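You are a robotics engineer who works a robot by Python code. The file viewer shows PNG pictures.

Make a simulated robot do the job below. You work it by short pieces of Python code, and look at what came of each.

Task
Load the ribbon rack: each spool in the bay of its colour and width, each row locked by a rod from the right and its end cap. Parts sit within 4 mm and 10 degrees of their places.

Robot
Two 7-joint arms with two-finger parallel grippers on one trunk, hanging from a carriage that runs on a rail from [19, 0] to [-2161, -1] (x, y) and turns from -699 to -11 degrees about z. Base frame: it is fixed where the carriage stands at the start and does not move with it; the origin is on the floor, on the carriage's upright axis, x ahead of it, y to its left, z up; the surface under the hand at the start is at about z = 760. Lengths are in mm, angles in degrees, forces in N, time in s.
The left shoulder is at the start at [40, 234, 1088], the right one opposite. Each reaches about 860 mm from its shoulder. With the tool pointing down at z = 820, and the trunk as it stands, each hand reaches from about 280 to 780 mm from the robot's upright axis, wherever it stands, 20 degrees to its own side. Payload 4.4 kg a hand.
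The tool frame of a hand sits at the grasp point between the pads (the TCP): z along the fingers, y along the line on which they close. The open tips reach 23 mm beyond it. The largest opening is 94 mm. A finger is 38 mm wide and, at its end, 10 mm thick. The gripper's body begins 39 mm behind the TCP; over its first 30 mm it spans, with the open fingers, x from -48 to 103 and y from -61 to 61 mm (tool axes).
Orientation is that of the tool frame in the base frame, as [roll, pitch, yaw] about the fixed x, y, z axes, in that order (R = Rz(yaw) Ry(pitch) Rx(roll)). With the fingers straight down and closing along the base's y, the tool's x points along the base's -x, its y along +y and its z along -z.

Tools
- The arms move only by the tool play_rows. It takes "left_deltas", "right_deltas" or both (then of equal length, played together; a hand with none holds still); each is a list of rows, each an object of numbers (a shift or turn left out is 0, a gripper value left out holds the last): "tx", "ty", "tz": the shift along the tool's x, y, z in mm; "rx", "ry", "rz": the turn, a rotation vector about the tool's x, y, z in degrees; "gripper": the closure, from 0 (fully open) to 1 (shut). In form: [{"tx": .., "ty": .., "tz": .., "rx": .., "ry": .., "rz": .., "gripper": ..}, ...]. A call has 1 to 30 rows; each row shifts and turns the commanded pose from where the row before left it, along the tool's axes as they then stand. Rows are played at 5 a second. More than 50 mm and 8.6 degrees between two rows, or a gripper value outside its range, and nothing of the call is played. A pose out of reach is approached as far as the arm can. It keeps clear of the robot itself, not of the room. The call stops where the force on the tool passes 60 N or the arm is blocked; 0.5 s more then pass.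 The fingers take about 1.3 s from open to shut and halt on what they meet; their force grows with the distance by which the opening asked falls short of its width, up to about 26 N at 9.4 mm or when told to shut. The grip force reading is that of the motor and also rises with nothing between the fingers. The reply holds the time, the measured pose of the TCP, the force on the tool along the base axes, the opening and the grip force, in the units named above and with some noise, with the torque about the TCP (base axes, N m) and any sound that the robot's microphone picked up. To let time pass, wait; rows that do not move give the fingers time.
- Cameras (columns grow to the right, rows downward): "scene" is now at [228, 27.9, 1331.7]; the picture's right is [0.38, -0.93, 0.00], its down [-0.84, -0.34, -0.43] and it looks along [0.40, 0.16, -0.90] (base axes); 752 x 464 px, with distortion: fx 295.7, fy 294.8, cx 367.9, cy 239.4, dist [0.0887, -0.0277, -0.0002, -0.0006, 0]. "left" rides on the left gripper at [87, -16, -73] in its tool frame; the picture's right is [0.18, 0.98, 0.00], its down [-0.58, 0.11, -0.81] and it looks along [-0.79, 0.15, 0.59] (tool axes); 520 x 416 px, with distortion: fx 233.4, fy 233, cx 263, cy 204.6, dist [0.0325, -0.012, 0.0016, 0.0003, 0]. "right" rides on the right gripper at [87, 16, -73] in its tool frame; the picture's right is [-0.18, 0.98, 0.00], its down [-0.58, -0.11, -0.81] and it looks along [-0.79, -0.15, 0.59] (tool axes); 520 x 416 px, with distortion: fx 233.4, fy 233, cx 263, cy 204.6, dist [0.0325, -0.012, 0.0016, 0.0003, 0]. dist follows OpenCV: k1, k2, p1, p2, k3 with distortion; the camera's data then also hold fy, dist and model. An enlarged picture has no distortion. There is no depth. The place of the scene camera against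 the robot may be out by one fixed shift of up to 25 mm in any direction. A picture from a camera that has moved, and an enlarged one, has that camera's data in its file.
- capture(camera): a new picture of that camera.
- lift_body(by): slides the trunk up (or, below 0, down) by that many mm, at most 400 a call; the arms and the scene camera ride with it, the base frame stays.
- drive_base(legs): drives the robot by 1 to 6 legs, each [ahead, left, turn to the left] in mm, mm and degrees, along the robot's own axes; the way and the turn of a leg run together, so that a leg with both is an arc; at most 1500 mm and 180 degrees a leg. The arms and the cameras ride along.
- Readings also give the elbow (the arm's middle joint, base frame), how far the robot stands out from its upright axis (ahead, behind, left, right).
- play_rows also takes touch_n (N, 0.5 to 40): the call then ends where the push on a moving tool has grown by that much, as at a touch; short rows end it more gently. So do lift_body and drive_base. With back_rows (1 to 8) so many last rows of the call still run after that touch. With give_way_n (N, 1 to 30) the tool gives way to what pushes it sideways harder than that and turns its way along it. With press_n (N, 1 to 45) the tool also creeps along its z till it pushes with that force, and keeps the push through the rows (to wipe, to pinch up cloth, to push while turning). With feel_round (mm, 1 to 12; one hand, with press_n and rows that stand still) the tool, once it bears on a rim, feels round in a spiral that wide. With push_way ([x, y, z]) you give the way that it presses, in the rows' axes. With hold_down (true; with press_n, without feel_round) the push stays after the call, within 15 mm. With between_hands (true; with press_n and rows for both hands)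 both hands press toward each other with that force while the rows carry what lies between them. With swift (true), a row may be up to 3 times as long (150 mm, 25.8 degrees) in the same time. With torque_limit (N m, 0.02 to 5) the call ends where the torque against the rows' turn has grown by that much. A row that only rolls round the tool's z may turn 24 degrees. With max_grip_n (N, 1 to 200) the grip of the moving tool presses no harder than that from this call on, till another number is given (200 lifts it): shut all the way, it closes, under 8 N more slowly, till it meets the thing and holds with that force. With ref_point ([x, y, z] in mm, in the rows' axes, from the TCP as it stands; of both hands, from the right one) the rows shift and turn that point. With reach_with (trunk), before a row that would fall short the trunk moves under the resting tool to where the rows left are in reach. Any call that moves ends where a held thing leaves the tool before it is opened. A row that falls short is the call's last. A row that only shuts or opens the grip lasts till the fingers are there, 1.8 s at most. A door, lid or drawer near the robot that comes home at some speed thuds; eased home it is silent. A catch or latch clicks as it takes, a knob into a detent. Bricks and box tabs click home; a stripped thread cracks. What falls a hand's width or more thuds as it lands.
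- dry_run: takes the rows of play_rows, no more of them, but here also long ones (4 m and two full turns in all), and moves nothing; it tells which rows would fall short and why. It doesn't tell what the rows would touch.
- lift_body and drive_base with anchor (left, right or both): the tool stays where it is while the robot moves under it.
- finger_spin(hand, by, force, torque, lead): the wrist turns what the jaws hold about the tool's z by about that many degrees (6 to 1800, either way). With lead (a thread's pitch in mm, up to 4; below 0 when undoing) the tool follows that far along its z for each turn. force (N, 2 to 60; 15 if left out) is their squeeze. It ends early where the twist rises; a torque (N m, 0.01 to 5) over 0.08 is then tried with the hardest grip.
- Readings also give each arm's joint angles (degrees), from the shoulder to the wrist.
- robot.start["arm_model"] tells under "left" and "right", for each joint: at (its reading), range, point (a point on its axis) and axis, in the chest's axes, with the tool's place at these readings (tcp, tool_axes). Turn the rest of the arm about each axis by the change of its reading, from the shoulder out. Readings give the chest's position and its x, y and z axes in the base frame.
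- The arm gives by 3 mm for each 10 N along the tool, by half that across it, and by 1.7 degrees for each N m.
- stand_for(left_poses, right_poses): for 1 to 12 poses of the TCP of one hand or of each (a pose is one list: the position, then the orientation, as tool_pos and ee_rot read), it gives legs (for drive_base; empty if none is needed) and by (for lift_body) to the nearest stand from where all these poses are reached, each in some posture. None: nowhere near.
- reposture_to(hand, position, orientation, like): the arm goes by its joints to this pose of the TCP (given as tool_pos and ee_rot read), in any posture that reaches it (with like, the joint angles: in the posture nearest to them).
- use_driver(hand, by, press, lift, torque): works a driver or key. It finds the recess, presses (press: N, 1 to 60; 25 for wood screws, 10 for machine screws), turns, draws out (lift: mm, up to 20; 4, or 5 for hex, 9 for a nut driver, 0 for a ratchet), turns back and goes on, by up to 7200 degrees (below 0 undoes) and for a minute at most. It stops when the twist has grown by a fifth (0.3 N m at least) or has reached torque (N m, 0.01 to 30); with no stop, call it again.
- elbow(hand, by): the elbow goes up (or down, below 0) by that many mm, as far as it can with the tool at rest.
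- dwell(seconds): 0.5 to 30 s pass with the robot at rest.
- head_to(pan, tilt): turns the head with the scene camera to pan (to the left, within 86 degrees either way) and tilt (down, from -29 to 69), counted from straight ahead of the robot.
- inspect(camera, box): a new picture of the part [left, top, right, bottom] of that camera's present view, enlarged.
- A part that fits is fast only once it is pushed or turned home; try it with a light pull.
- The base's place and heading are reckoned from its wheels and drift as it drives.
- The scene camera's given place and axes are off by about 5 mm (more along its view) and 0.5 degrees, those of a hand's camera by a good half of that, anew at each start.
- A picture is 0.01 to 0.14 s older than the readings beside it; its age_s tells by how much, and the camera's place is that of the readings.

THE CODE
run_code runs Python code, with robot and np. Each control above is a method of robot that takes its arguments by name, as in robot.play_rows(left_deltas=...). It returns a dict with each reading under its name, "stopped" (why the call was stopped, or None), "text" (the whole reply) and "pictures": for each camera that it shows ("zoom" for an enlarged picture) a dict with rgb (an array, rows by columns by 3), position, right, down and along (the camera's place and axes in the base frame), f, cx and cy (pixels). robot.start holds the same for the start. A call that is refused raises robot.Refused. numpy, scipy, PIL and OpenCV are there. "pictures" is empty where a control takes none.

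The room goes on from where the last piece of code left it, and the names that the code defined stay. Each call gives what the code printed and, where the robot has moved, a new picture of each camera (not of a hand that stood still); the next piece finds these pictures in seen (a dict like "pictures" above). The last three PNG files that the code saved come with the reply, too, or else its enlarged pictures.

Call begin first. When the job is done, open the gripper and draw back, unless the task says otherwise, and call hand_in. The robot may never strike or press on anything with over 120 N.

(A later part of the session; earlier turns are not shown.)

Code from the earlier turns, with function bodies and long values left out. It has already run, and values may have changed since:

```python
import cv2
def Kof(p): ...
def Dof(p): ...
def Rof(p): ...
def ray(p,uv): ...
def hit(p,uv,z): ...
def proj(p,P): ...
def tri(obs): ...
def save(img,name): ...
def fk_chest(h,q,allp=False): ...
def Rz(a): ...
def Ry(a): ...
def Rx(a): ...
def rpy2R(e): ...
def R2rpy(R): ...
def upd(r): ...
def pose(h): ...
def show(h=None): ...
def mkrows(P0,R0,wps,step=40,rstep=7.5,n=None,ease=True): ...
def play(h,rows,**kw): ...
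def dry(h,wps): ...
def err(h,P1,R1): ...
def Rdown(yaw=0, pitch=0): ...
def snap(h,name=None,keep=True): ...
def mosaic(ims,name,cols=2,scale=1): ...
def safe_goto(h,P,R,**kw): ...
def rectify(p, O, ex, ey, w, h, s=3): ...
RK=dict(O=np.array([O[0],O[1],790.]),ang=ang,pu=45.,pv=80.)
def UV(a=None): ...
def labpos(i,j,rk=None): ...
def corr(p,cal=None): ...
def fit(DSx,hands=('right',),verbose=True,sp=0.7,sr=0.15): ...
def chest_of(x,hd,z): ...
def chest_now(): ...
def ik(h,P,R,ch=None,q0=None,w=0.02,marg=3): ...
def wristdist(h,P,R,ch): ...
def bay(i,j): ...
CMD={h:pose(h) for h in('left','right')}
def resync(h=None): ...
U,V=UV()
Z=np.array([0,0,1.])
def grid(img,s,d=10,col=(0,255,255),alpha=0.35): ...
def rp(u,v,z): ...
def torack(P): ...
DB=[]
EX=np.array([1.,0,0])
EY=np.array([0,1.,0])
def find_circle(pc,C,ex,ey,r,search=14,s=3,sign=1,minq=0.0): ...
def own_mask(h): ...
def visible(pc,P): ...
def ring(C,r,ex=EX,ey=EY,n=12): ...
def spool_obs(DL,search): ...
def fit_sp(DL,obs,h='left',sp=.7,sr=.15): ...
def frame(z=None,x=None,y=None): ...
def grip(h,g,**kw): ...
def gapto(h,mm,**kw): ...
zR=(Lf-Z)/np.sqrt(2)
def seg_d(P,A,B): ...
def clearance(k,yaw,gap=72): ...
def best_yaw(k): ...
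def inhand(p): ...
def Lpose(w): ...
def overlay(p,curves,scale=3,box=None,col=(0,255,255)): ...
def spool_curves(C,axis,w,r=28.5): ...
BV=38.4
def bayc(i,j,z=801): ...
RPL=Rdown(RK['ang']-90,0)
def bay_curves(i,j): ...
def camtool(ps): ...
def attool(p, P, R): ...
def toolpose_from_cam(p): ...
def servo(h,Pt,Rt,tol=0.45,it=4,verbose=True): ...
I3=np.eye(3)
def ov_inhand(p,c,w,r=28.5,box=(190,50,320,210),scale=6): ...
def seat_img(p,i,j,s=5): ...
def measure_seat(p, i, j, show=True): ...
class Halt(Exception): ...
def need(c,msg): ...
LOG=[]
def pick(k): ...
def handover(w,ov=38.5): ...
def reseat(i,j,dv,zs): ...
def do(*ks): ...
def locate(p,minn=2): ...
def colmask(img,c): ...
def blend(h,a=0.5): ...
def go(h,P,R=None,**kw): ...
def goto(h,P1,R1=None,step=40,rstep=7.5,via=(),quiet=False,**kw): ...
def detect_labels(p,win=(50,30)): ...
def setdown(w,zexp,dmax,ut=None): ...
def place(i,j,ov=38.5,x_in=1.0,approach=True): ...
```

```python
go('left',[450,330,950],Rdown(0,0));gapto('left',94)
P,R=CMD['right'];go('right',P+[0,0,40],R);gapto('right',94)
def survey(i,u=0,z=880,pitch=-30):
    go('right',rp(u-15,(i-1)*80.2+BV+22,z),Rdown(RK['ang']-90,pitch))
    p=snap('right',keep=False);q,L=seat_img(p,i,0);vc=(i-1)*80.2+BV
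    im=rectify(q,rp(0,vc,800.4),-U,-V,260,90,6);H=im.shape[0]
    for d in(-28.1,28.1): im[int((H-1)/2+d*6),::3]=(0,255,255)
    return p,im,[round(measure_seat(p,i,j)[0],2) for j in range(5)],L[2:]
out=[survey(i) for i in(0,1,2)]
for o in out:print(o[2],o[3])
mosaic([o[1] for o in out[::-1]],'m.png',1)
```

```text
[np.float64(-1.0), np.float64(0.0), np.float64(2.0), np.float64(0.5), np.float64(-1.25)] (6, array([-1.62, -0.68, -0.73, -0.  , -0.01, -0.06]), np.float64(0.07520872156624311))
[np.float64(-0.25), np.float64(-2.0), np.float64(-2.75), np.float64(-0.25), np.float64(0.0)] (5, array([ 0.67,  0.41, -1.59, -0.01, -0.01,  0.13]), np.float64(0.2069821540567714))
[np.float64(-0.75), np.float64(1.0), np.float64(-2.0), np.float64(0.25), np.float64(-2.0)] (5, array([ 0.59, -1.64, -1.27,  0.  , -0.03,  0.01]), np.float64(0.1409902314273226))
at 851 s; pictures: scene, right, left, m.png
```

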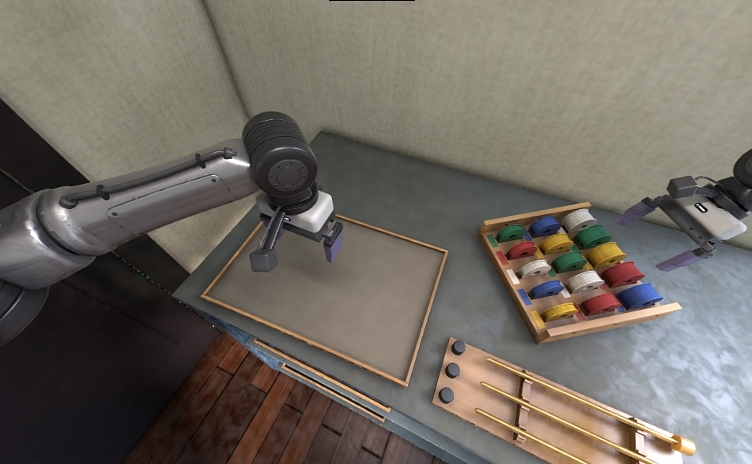

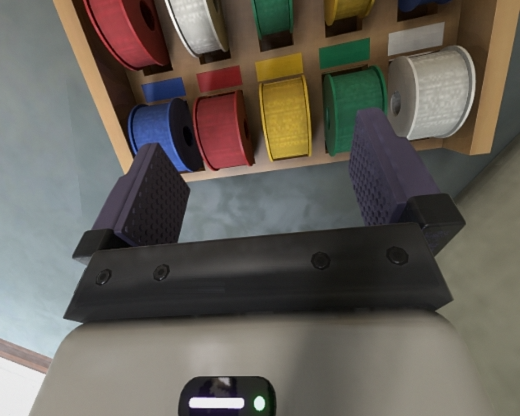

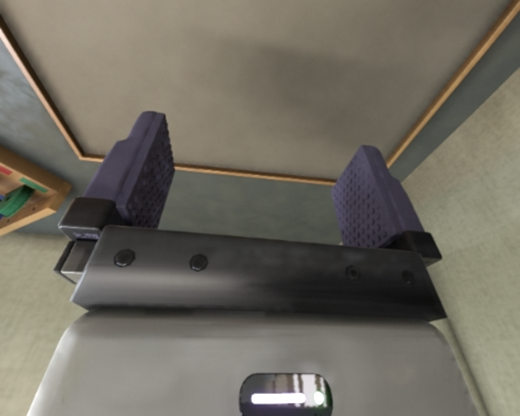

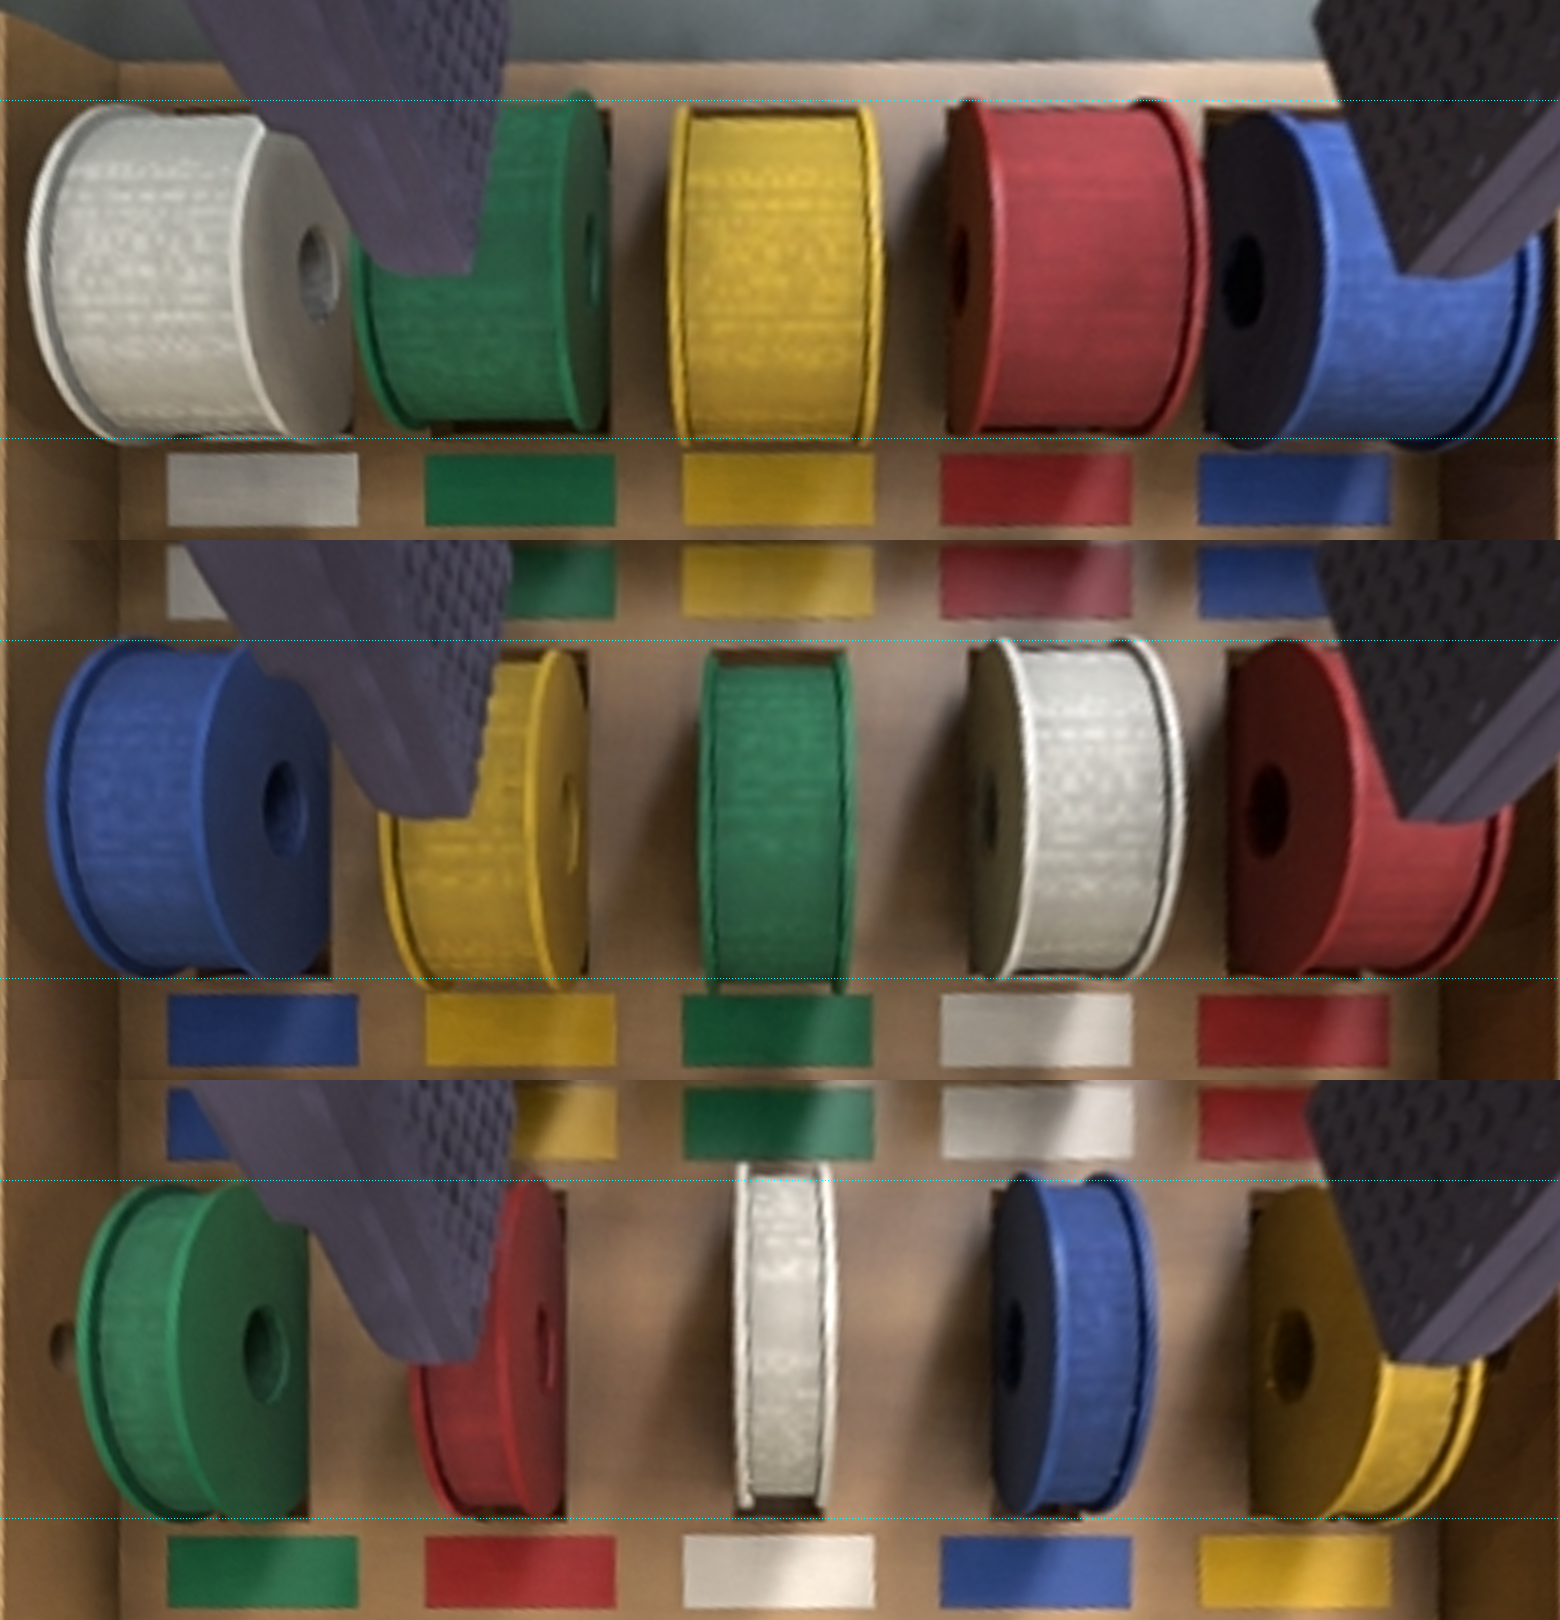

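```python
def trim(i,j,ov=38.5,thr=1.3):
    w=14+8*i;zs=800.4+ov-.8;gapto('right',w+5.5)
    tgt=bayc(i,j,zs+19)-0.3*U;P,R=CMD['right']
    go('right',tgt,RPL,via=[(np.array([P[0],P[1],max(P[2],885.)]),R),(tgt+[0,0,20],RPL)],step=25)
    p,L=servo('right',tgt,RPL,tol=.6,verbose=False);P,R=CMD['right']
    go('right',P-[0,0,(L[0][2]+p['tool'][0][2])/2-zs],R,step=2.5,touch_n=2.5)
    p=snap('right',keep=False)
    for n in range(5):
        dv=measure_seat(p,i,j)[0]+.4;print((i,j),'offset %.2f'%dv,'tool v %.2f'%torack(locate(p)[0])[1])
        if abs(dv)<=thr or n==4:break
        p=reseat(i,j,0.75*dv,zs)
    P,R=CMD['right'];go('right',P+[0,0,25],R,step=5)
    p=snap('right',keep=False);print(' after lift %.2f'%(measure_seat(p,i,j)[0]+.4))
try:
    trim(1,2);trim(0,2)
except Halt as e:print('HALT',e)
```

```text
(1, 2) offset -2.60 tool v 39.14
  seated z 837.8 u 0.56
(1, 2) offset -0.85 tool v 41.00
 after lift -0.85
(0, 2) offset 2.65 tool v -42.41
  seated z 837.8 u -0.08
(0, 2) offset -0.10 tool v -44.18
 after lift -0.10
at 883 s; pictures: scene, right
```

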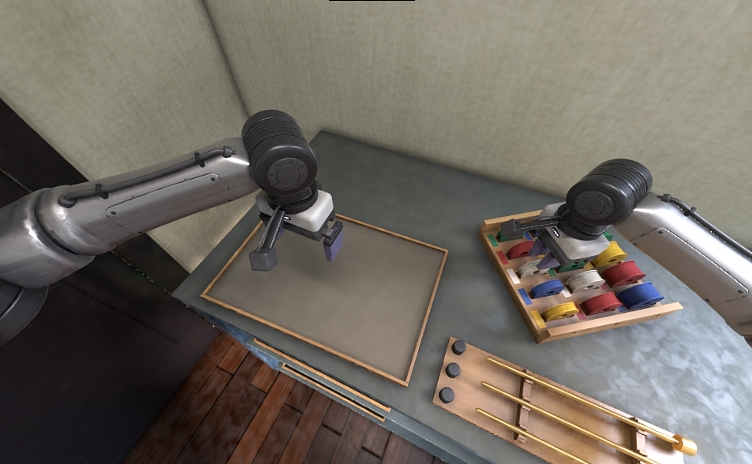

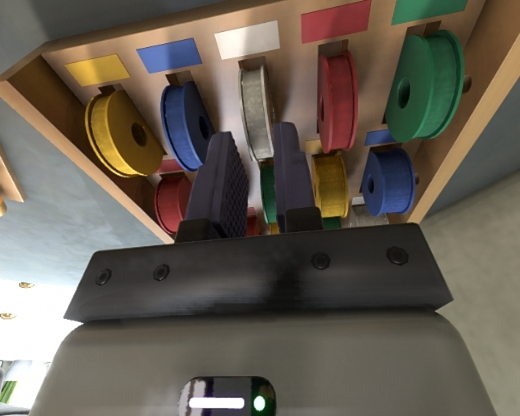

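```python
RK_A=dict(RK)
P,R=CMD['right'];go('right',P+[0,0,70],R);gapto('right',94);go('right',[560,-80,950],Rdown(20,0))
r=upd(robot.drive_base(legs=[[0,0,-24.7],[6,0,0],[0,0,-20]]));resync();show()
upd(robot.head_to(pan=0,tilt=58))
```

```text
left [556.9 -73.2 948.5] [179.8   0.4 135.5] F [ 0.8  0.5 -0.7] gap 93.7 gf 0.1 q [ 88.  31. -83.  98.  89. -96.  42.]
right [ 349.1 -442.5  949.6] [-179.8    0.3  155.3] F [-0.1  0.4  0.2] gap 94.1 gf 0.0 q [  73.   58.  -63.  115.   87. -105.   59.]
base [13.8, -0.7, -20.0] chest [16.1, 0.6, 1079.8] t 891.2 stopped None
at 892 s; pictures: scene, right, left
```

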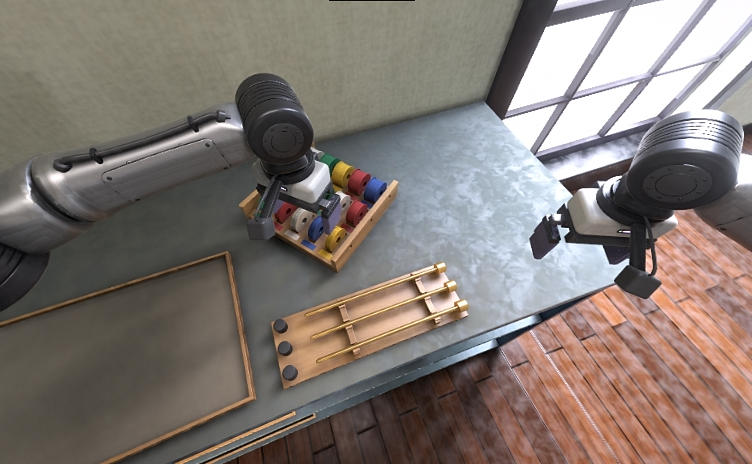

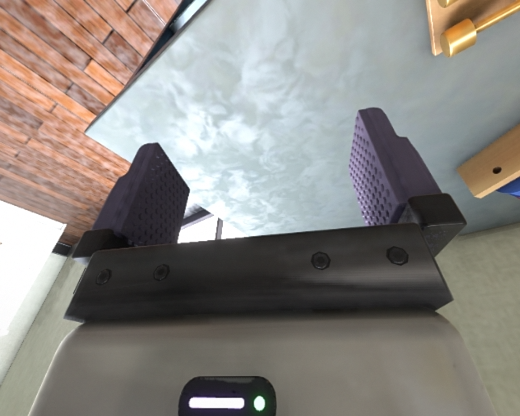

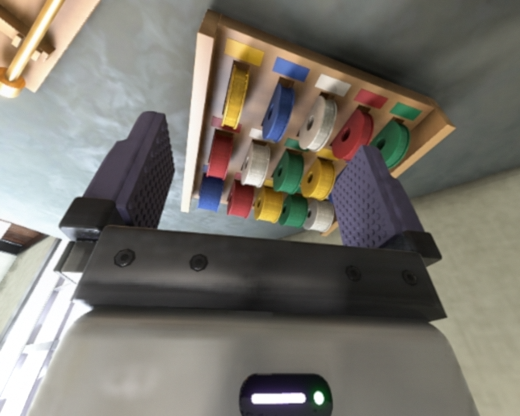

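```python
D2=[];A=RK['ang']
for P,R in[(rp(0,-30,950),Rdown(A-90,-25)),(rp(-60,0,950),Rdown(A,-20)),(rp(40,-40,930),Rdown(A-130,-15)),(rp(-30,-80,900),Rdown(A-80,0)),(rp(-140,-10,900),Rdown(A-10,0))]:
    go('left',P,R);D2.append(snap('left',keep=False))
go('left',[520,230,960],Rdown(-30,0))
for P,R in[(rp(-130,30,930),Rdown(A,-10)),(rp(-190,38,870),Rdown(A,10)),(rp(-170,100,900),Rdown(A+25,0)),(rp(-110,-50,950),Rdown(A-50,-10)),(rp(-170,-30,900),Rdown(A-10,0))]:
    go('right',P,R);D2.append(snap('right',keep=False))
go('right',[400,-380,920],Rdown(40,0))
pscene=snap('scene',keep=False)
for p in D2:p['lab']=detect_labels(p)
print([len(p['lab']) for p in D2])
for p in D2:
    L=locate(p)
    if L: print(p['h'],L[2],L[3],round(L[4],2),L[0]-p['tool'][0])
mosaic([p['rgb'] for p in D2],'m.png',4,.8)
```

```text
[7, 5, 4, 2, 1, 3, 0, 1, 4, 3]
left 7 [ 0.95 -1.07 -0.97 -0.03  0.01 -0.15] 0.18 [ 0.96 -0.77  0.43]
left 4 [-0.06  0.53  0.04  0.01 -0.   -0.09] 0.13 [-0.45  2.46 -0.79]
left 4 [ 0.83  0.85 -0.64 -0.01 -0.01  0.04] 0.26 [ 0.18 -1.61 -0.01]
left 2 [ 1.54  0.09 -0.74 -0.01  0.01 -0.06] 0.07 [0.81 0.05 0.04]
left 1 [ 0.44 -1.32 -0.03 -0.    0.   -0.02] 0.01 [-0.54 -0.39  0.66]
right 3 [ 0.05 -0.89 -0.28 -0.    0.02  0.03] 0.14 [-1.03  0.08  1.16]
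right 1 [ 1.07 -0.07  0.07  0.   -0.   -0.02] 0.01 [ 0.3  -0.75  0.75]
right 4 [-0.22 -0.42  0.56 -0.01 -0.01  0.31] 0.21 [-1.3  -0.24  0.43]
right 3 [-0.04  0.09 -0.72 -0.01  0.04  0.04] 0.12 [-0.64 -0.82  0.56]
at 923 s; pictures: scene, right, left, m.png
```

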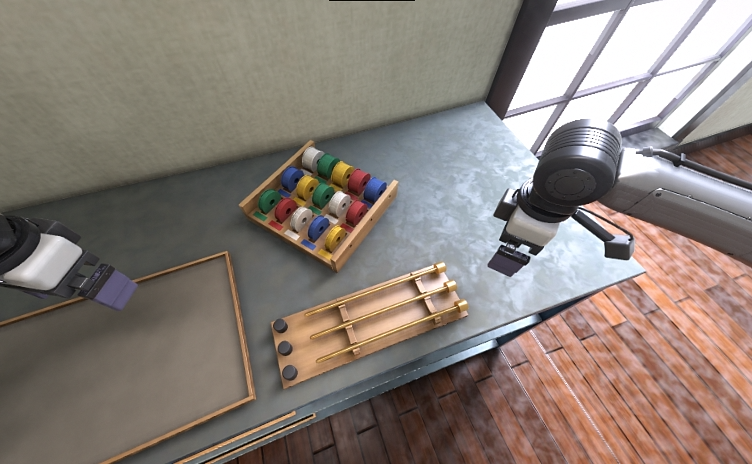

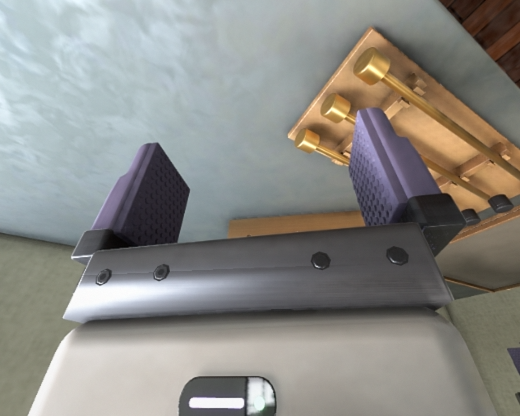

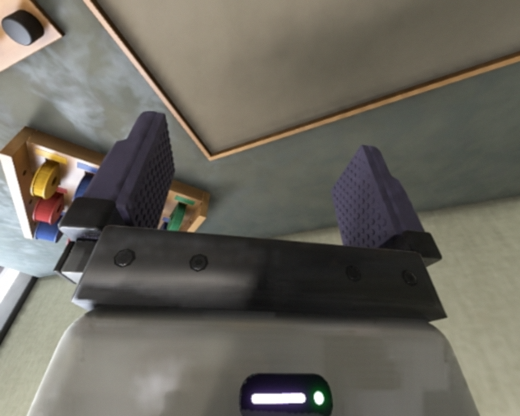

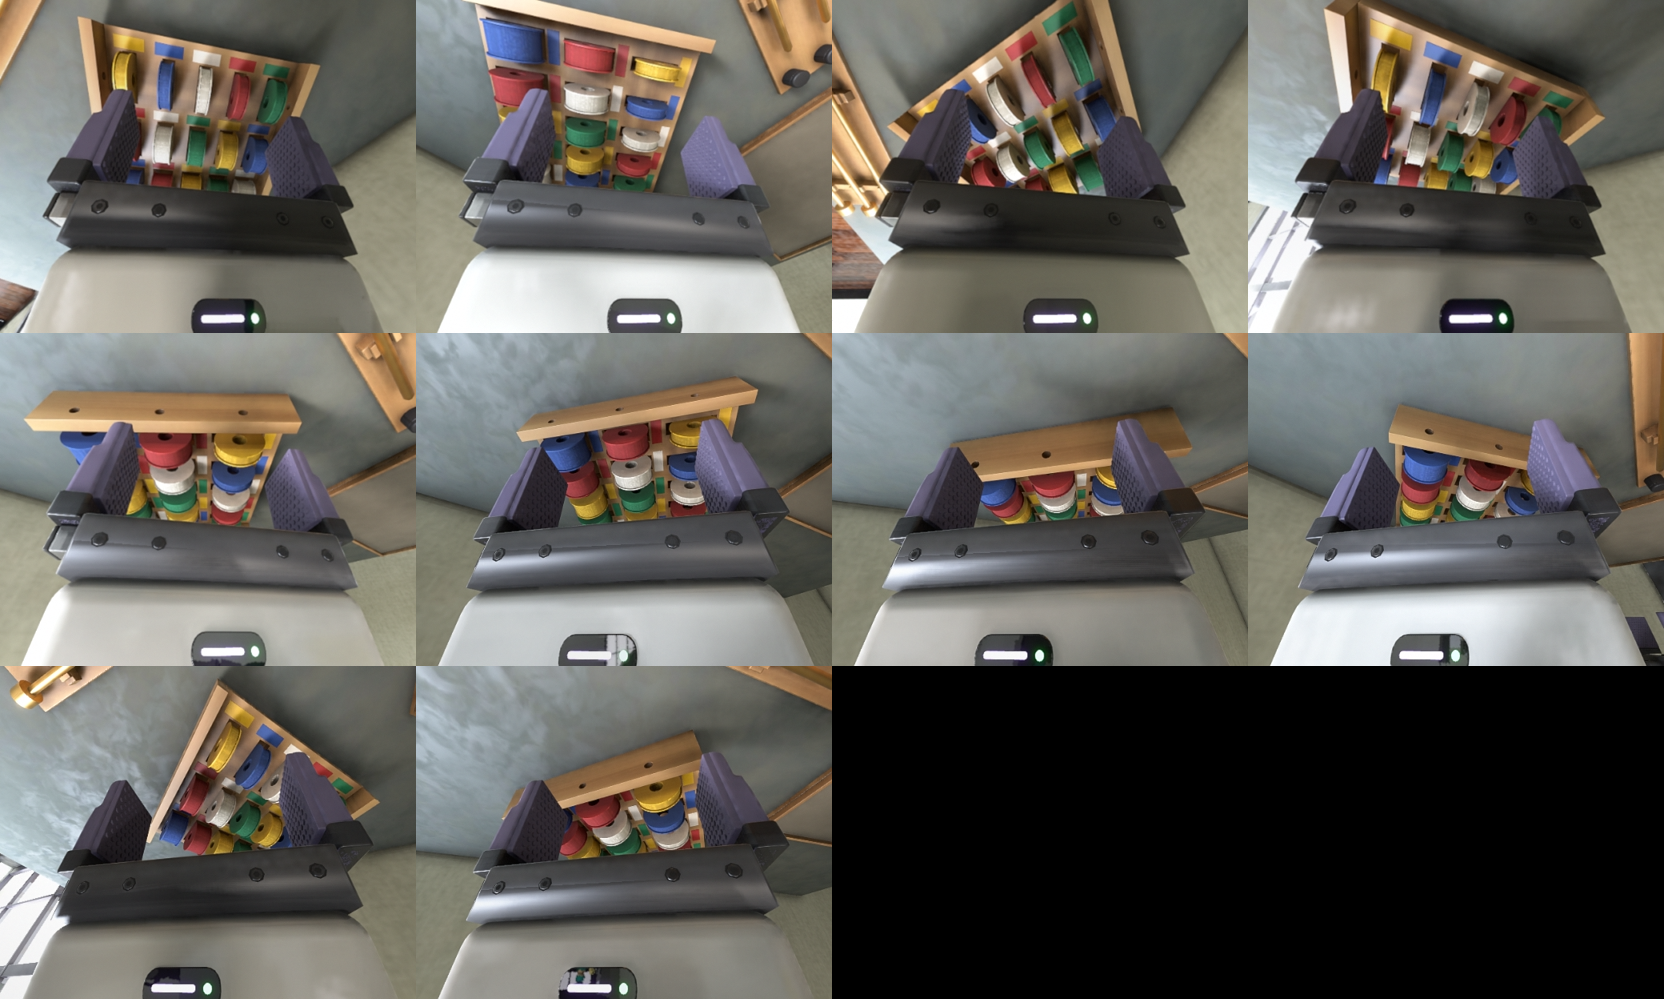

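```python
DR=[]
for P,R in[([430,-300,870],Rdown(0,-30)),([410,-290,850],Rdown(90,-15)),([450,-300,840],Rdown(0,5)),([430,-40,870],Rdown(0,-30)),([420,10,840],Rdown(0,5))]:
    go('right',P,R,via=[(np.array([P[0],P[1],885.]),R)]);DR.append(snap('right',keep=False))
go('right',[420,-300,900],Rdown(60,0),via=[(np.array([420,10,890.]),Rdown(0,0))])
mosaic([grid(rectify(corr(DR[0]),[400,-280,785],-EY,-EX,130,130,6),6),grid(rectify(corr(DR[1]),[400,-280,785],-EY,-EX,130,130,6),6),grid(rectify(corr(DR[3]),[400,-10,785],-EY,-EX,130,130,6),6),grid(rectify(corr(DR[4]),[441,0,785],-EY,-Z,130,130,6),6)],'m.png',2)
```

```text
at 941 s; pictures: scene, right, m.png
```

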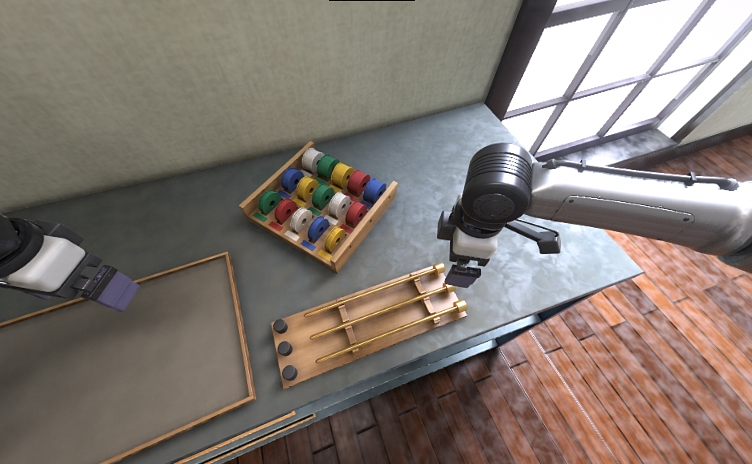

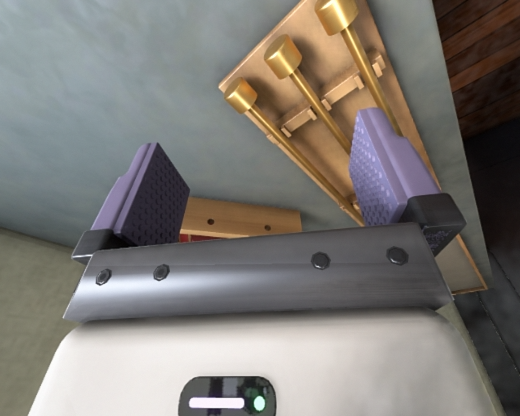

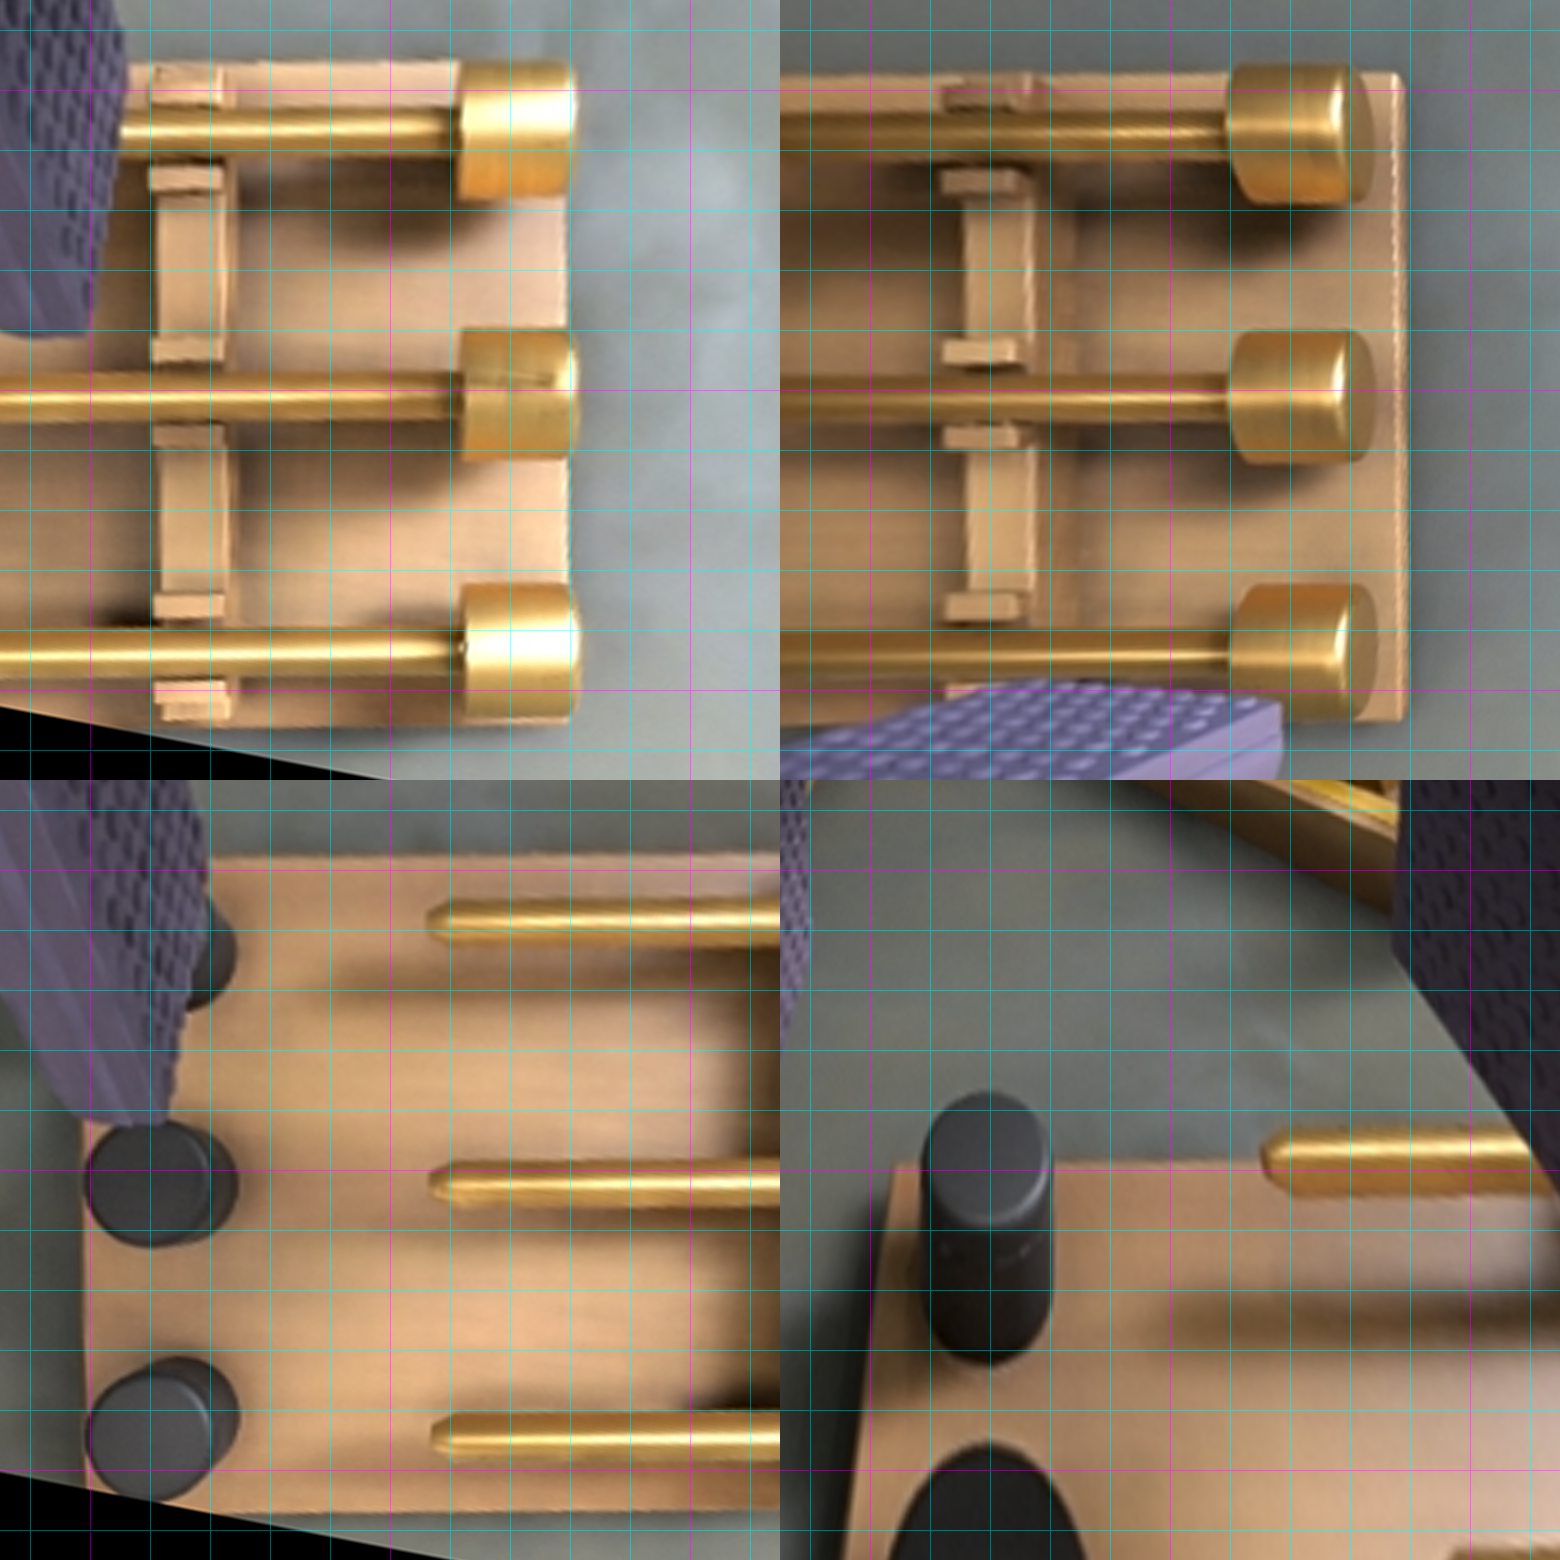

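```python
ims=[]
for z in(784,788,792):
    ims+= [grid(rectify(corr(p),[420,-246,z],-EY,-EX,40,70,6),6) for p in(DR[0],DR[1],DR[2],DB[6])]
mosaic(ims,'m.png',4)
```

```text
at 941 s; pictures: m.png
```

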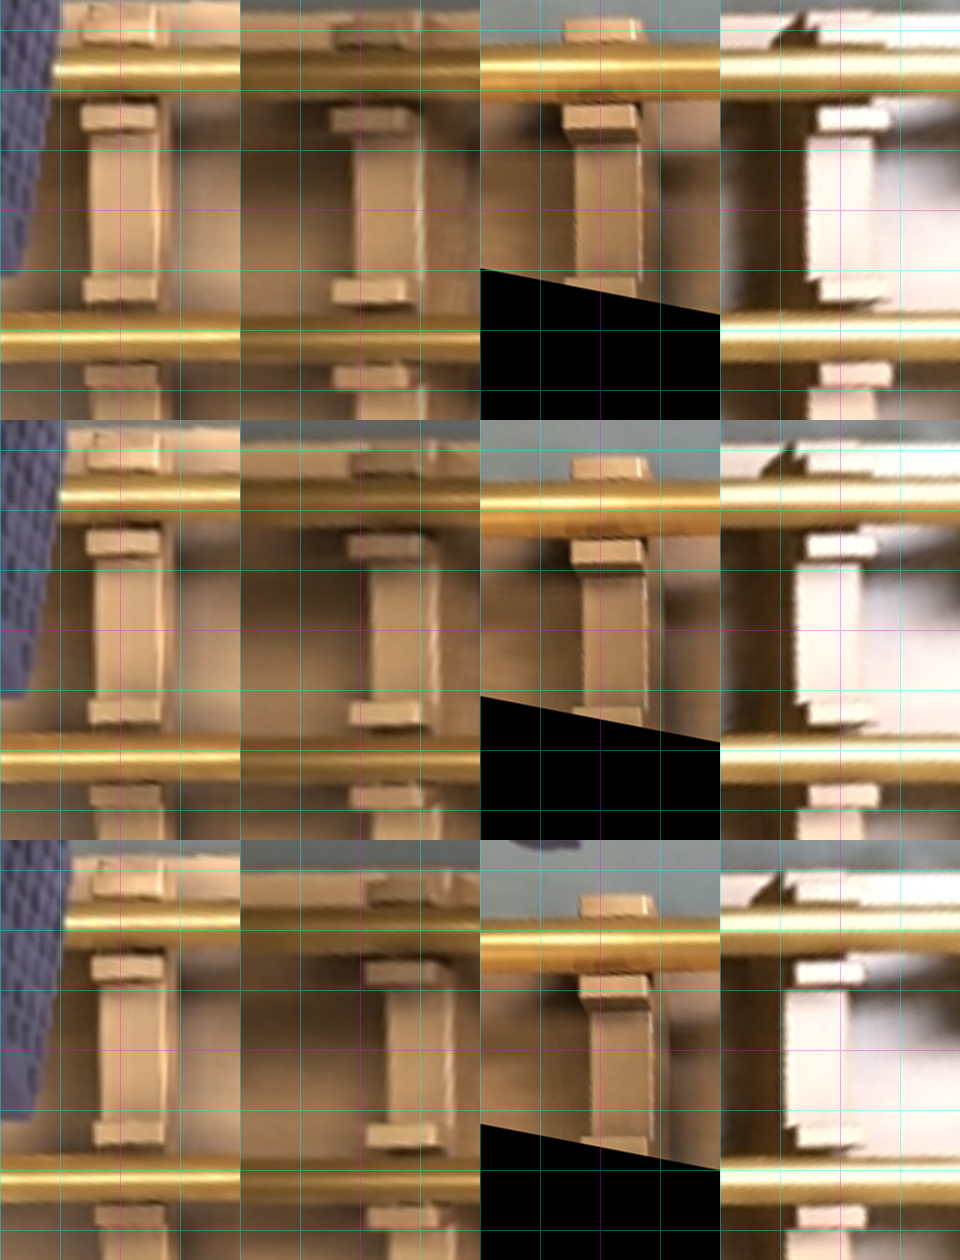

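```python
RR=Rdown(90.3,0)
def cyl_curves(C,axis,length,r,n=40):
    R=frame(axis,x=[.3,.5,.8]);return [ring(np.array(C)+s*length/2*R[:,2],r,R[:,0],R[:,1],n) for s in(-1,1)]
def line(A,B,n=40): return np.linspace(np.array(A,float),np.array(B,float),n)
gapto('right',36)
KN=np.array([443.2,-301,786.3])
go('right',KN+[0,-2,14+28],RR,via=[(KN+[0,-2,90],RR)])
p=snap('right',keep=False);show('right')
save(overlay(attool(p,*p['tool']),cyl_curves(KN,EY,18.5,10.8)+[line(KN+[s*4,9,0],KN+[s*4-.4,80,0]) for s in(-1,1)],5,(190,30,340,230)),'m.png')
```

```text
right [ 442.7 -303.2  827.6] [179.9   0.  -90.2] F [-0.4  0.3  0.2] gap 36.3 gf 0.2 q [ 85.  35. -99. 103.  83. -80. -41.]
at 945 s; pictures: scene, right, m.png
```

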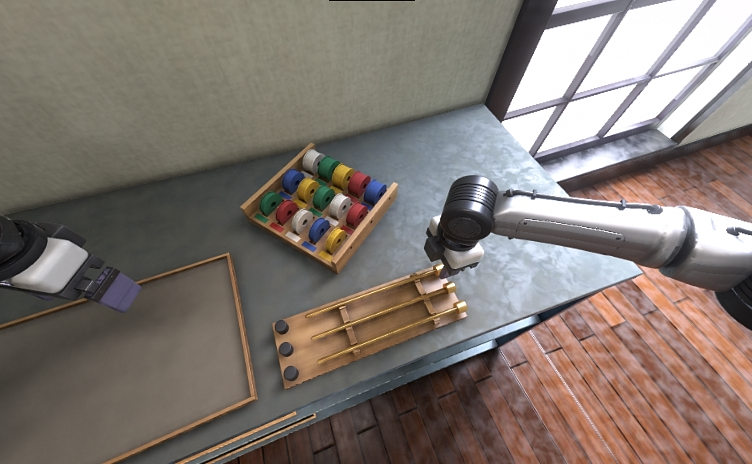

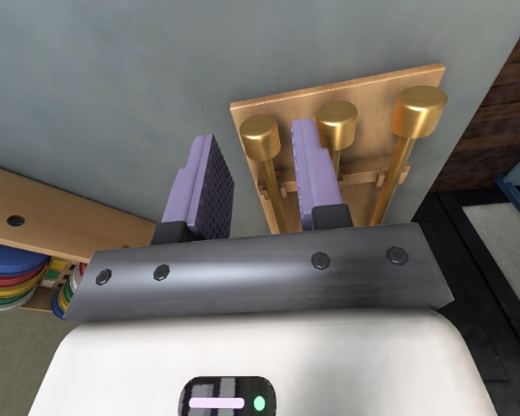

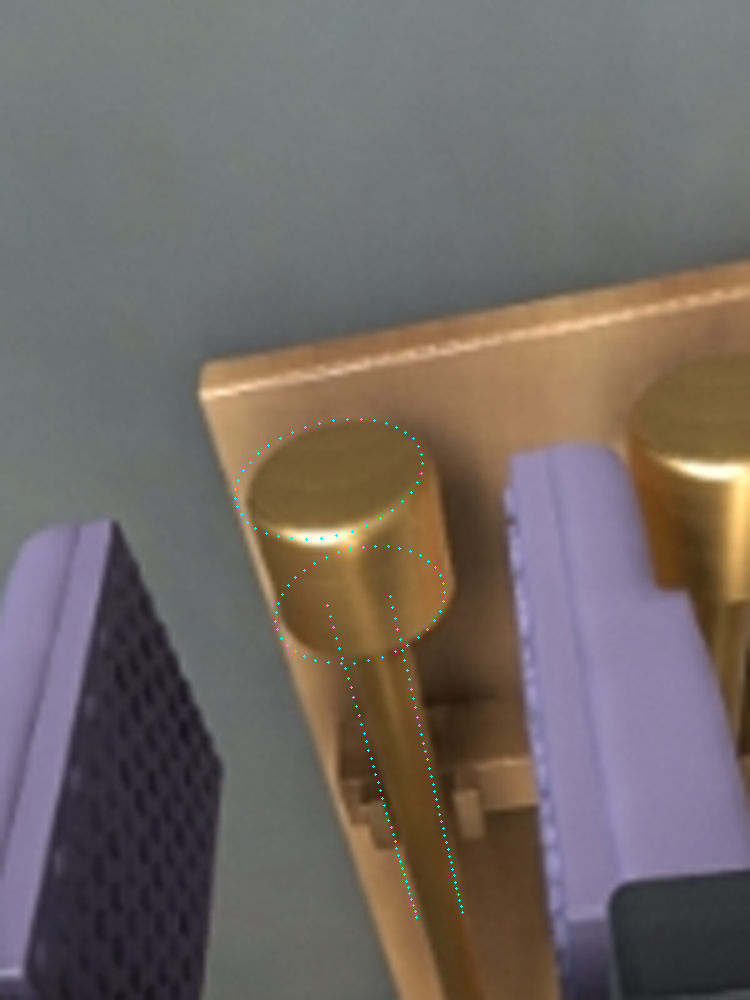

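```python
P,R=CMD['right'];go('right',P+[-0.7,0,-27.5],R,step=3,touch_n=4)
r0=upd(robot.dwell(seconds=2));print(r0['right_force'],r0['right_ft_torque'])
grip('right',1,max_grip_n=200);show('right')
pk0=snap('right',keep=False)
P,R=CMD['right'];go('right',P+[0,0,25],R,step=2.5)
r1=upd(robot.dwell(seconds=2));print(r1['right_force'],r1['right_ft_torque']);show('right')
pk1=snap('right',keep=False)
upd(robot.dwell(seconds=10));pk2=snap('right',keep=False)
def rod_inhand(p,z=14,slope=0,y=0,x=-2):
    ax=np.array([-1,0,slope]);C=np.array([x,y,z])
    return overlay(attool(p,np.zeros(3),I3),cyl_curves(C,ax,18.5,10.8)+[line(C+9*ax+[0,s*4,0],C+90*ax+[0,s*4,0]) for s in(-1,1)],5,(210,100,320,250))
mosaic([rod_inhand(p) for p in(pk0,pk1,pk2)],'m.png',3)
z1=robot.inspect(camera='scene',box=[270,220,490,380])['pictures']['zoom'];save(z1['rgb'],'z.png')
```

```text
[-0.4, -0.3, -1.2] [0.0, 0.0, 0.04]
right [ 442.4 -302.9  800.6] [179.9   0.1 -90.2] F [1.3 0.1 0.4] gap 20.8 gf 25.6 q [  82.   35. -100.  102.   80.  -78.  -41.]
[-0.1, 0.0, -0.9] [-0.01, 0.01, -0.01]
right [ 442.7 -303.4  824.9] [179.9   0.  -90.2] F [-0.1  0.  -0.9] gap 20.8 gf 25.9 q [ 84.  35. -98. 103.  82. -80. -41.]
at 967 s; pictures: scene, right, m.png, z.png
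```

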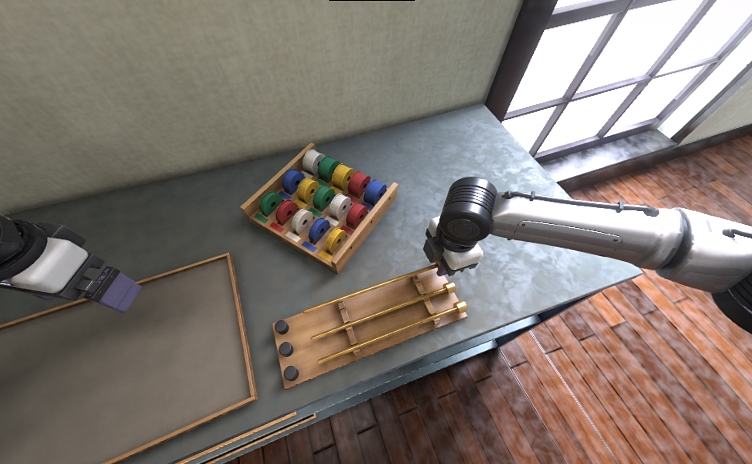

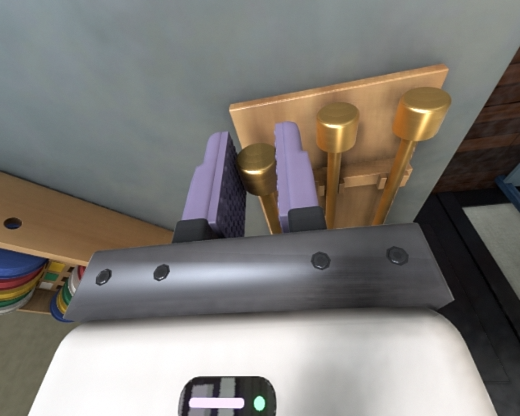

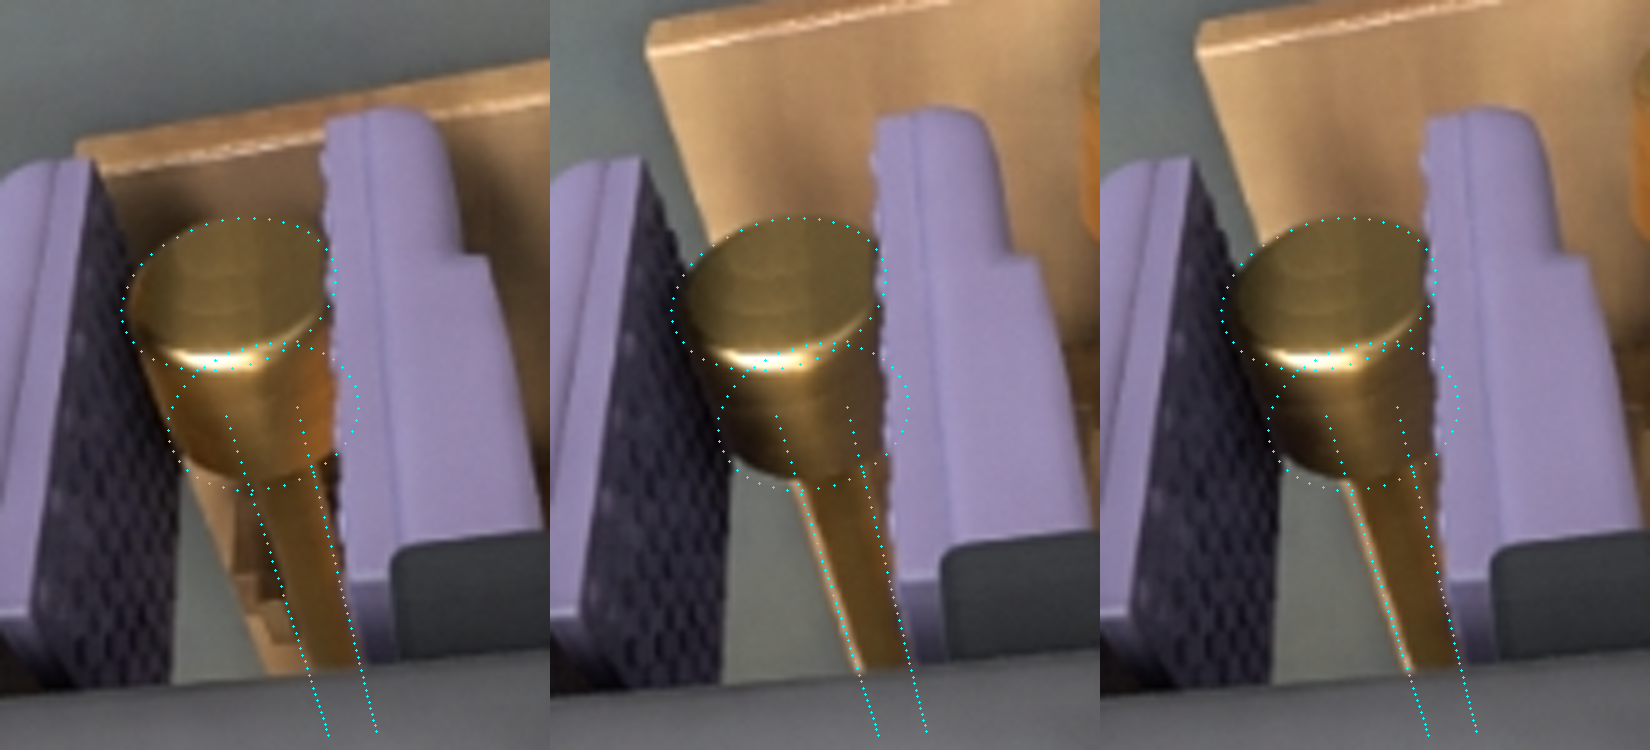

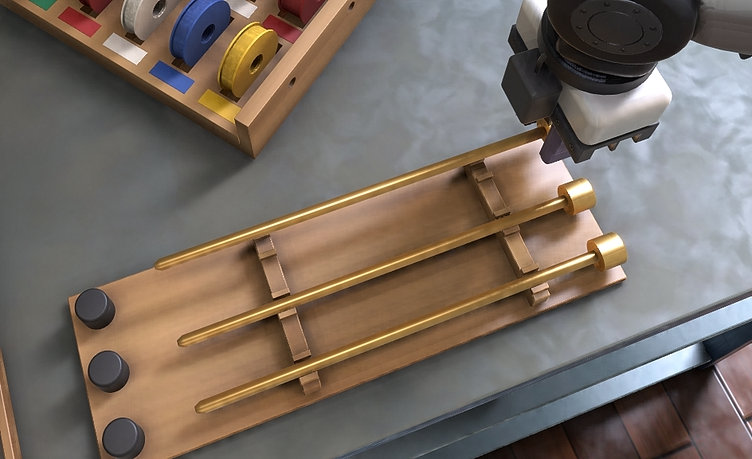

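```python
A=RK['ang'];RI=Rdown(A,0);HZ=801.0
def hv(i): return 38.5+(i-1)*80.3
TIP=np.array([-286.5,0,14.])
def rodpose(i,utip,dv=0,dz=0,R=None):
    R=RI if R is None else R
    return rp(utip,hv(i)+dv,HZ+dz)-R@TIP
P,R=CMD['right'];go('right',[P[0],P[1],875],R,step=15)
go('right',rodpose(2,-160,0,60),RI,step=20,rstep=4)
go('right',rodpose(2,-160),RI,step=15);go('right',rodpose(2,-138),RI,step=8)
go('left',rp(-190,-30,865),Rdown(A-100,8),via=[(rp(-100,-150,930),Rdown(A-90,0))]);show()
pl=snap('left',keep=False);print(locate(pl))
```

```text
left [ 505.3 -186.9  863.2] [-179.9    7.9  117.1] F [ 0.2 -0.1  0.3] gap 93.7 gf 0.0 q [ 88.  17. -98.  94.  83. -75.  35.]
right [ 407.2 -446.6  814.8] [-179.8    0.1 -142.9] F [ 0.5  0.4 -0.3] gap 20.8 gf 25.6 q [ 83.  52. -99. 101.  83. -77.  -7.]
base [13.8, -0.7, -20.0] chest [15.3, 0.8, 1087.1] t 976.4 stopped None
None
at 977 s; pictures: scene, right, left
```

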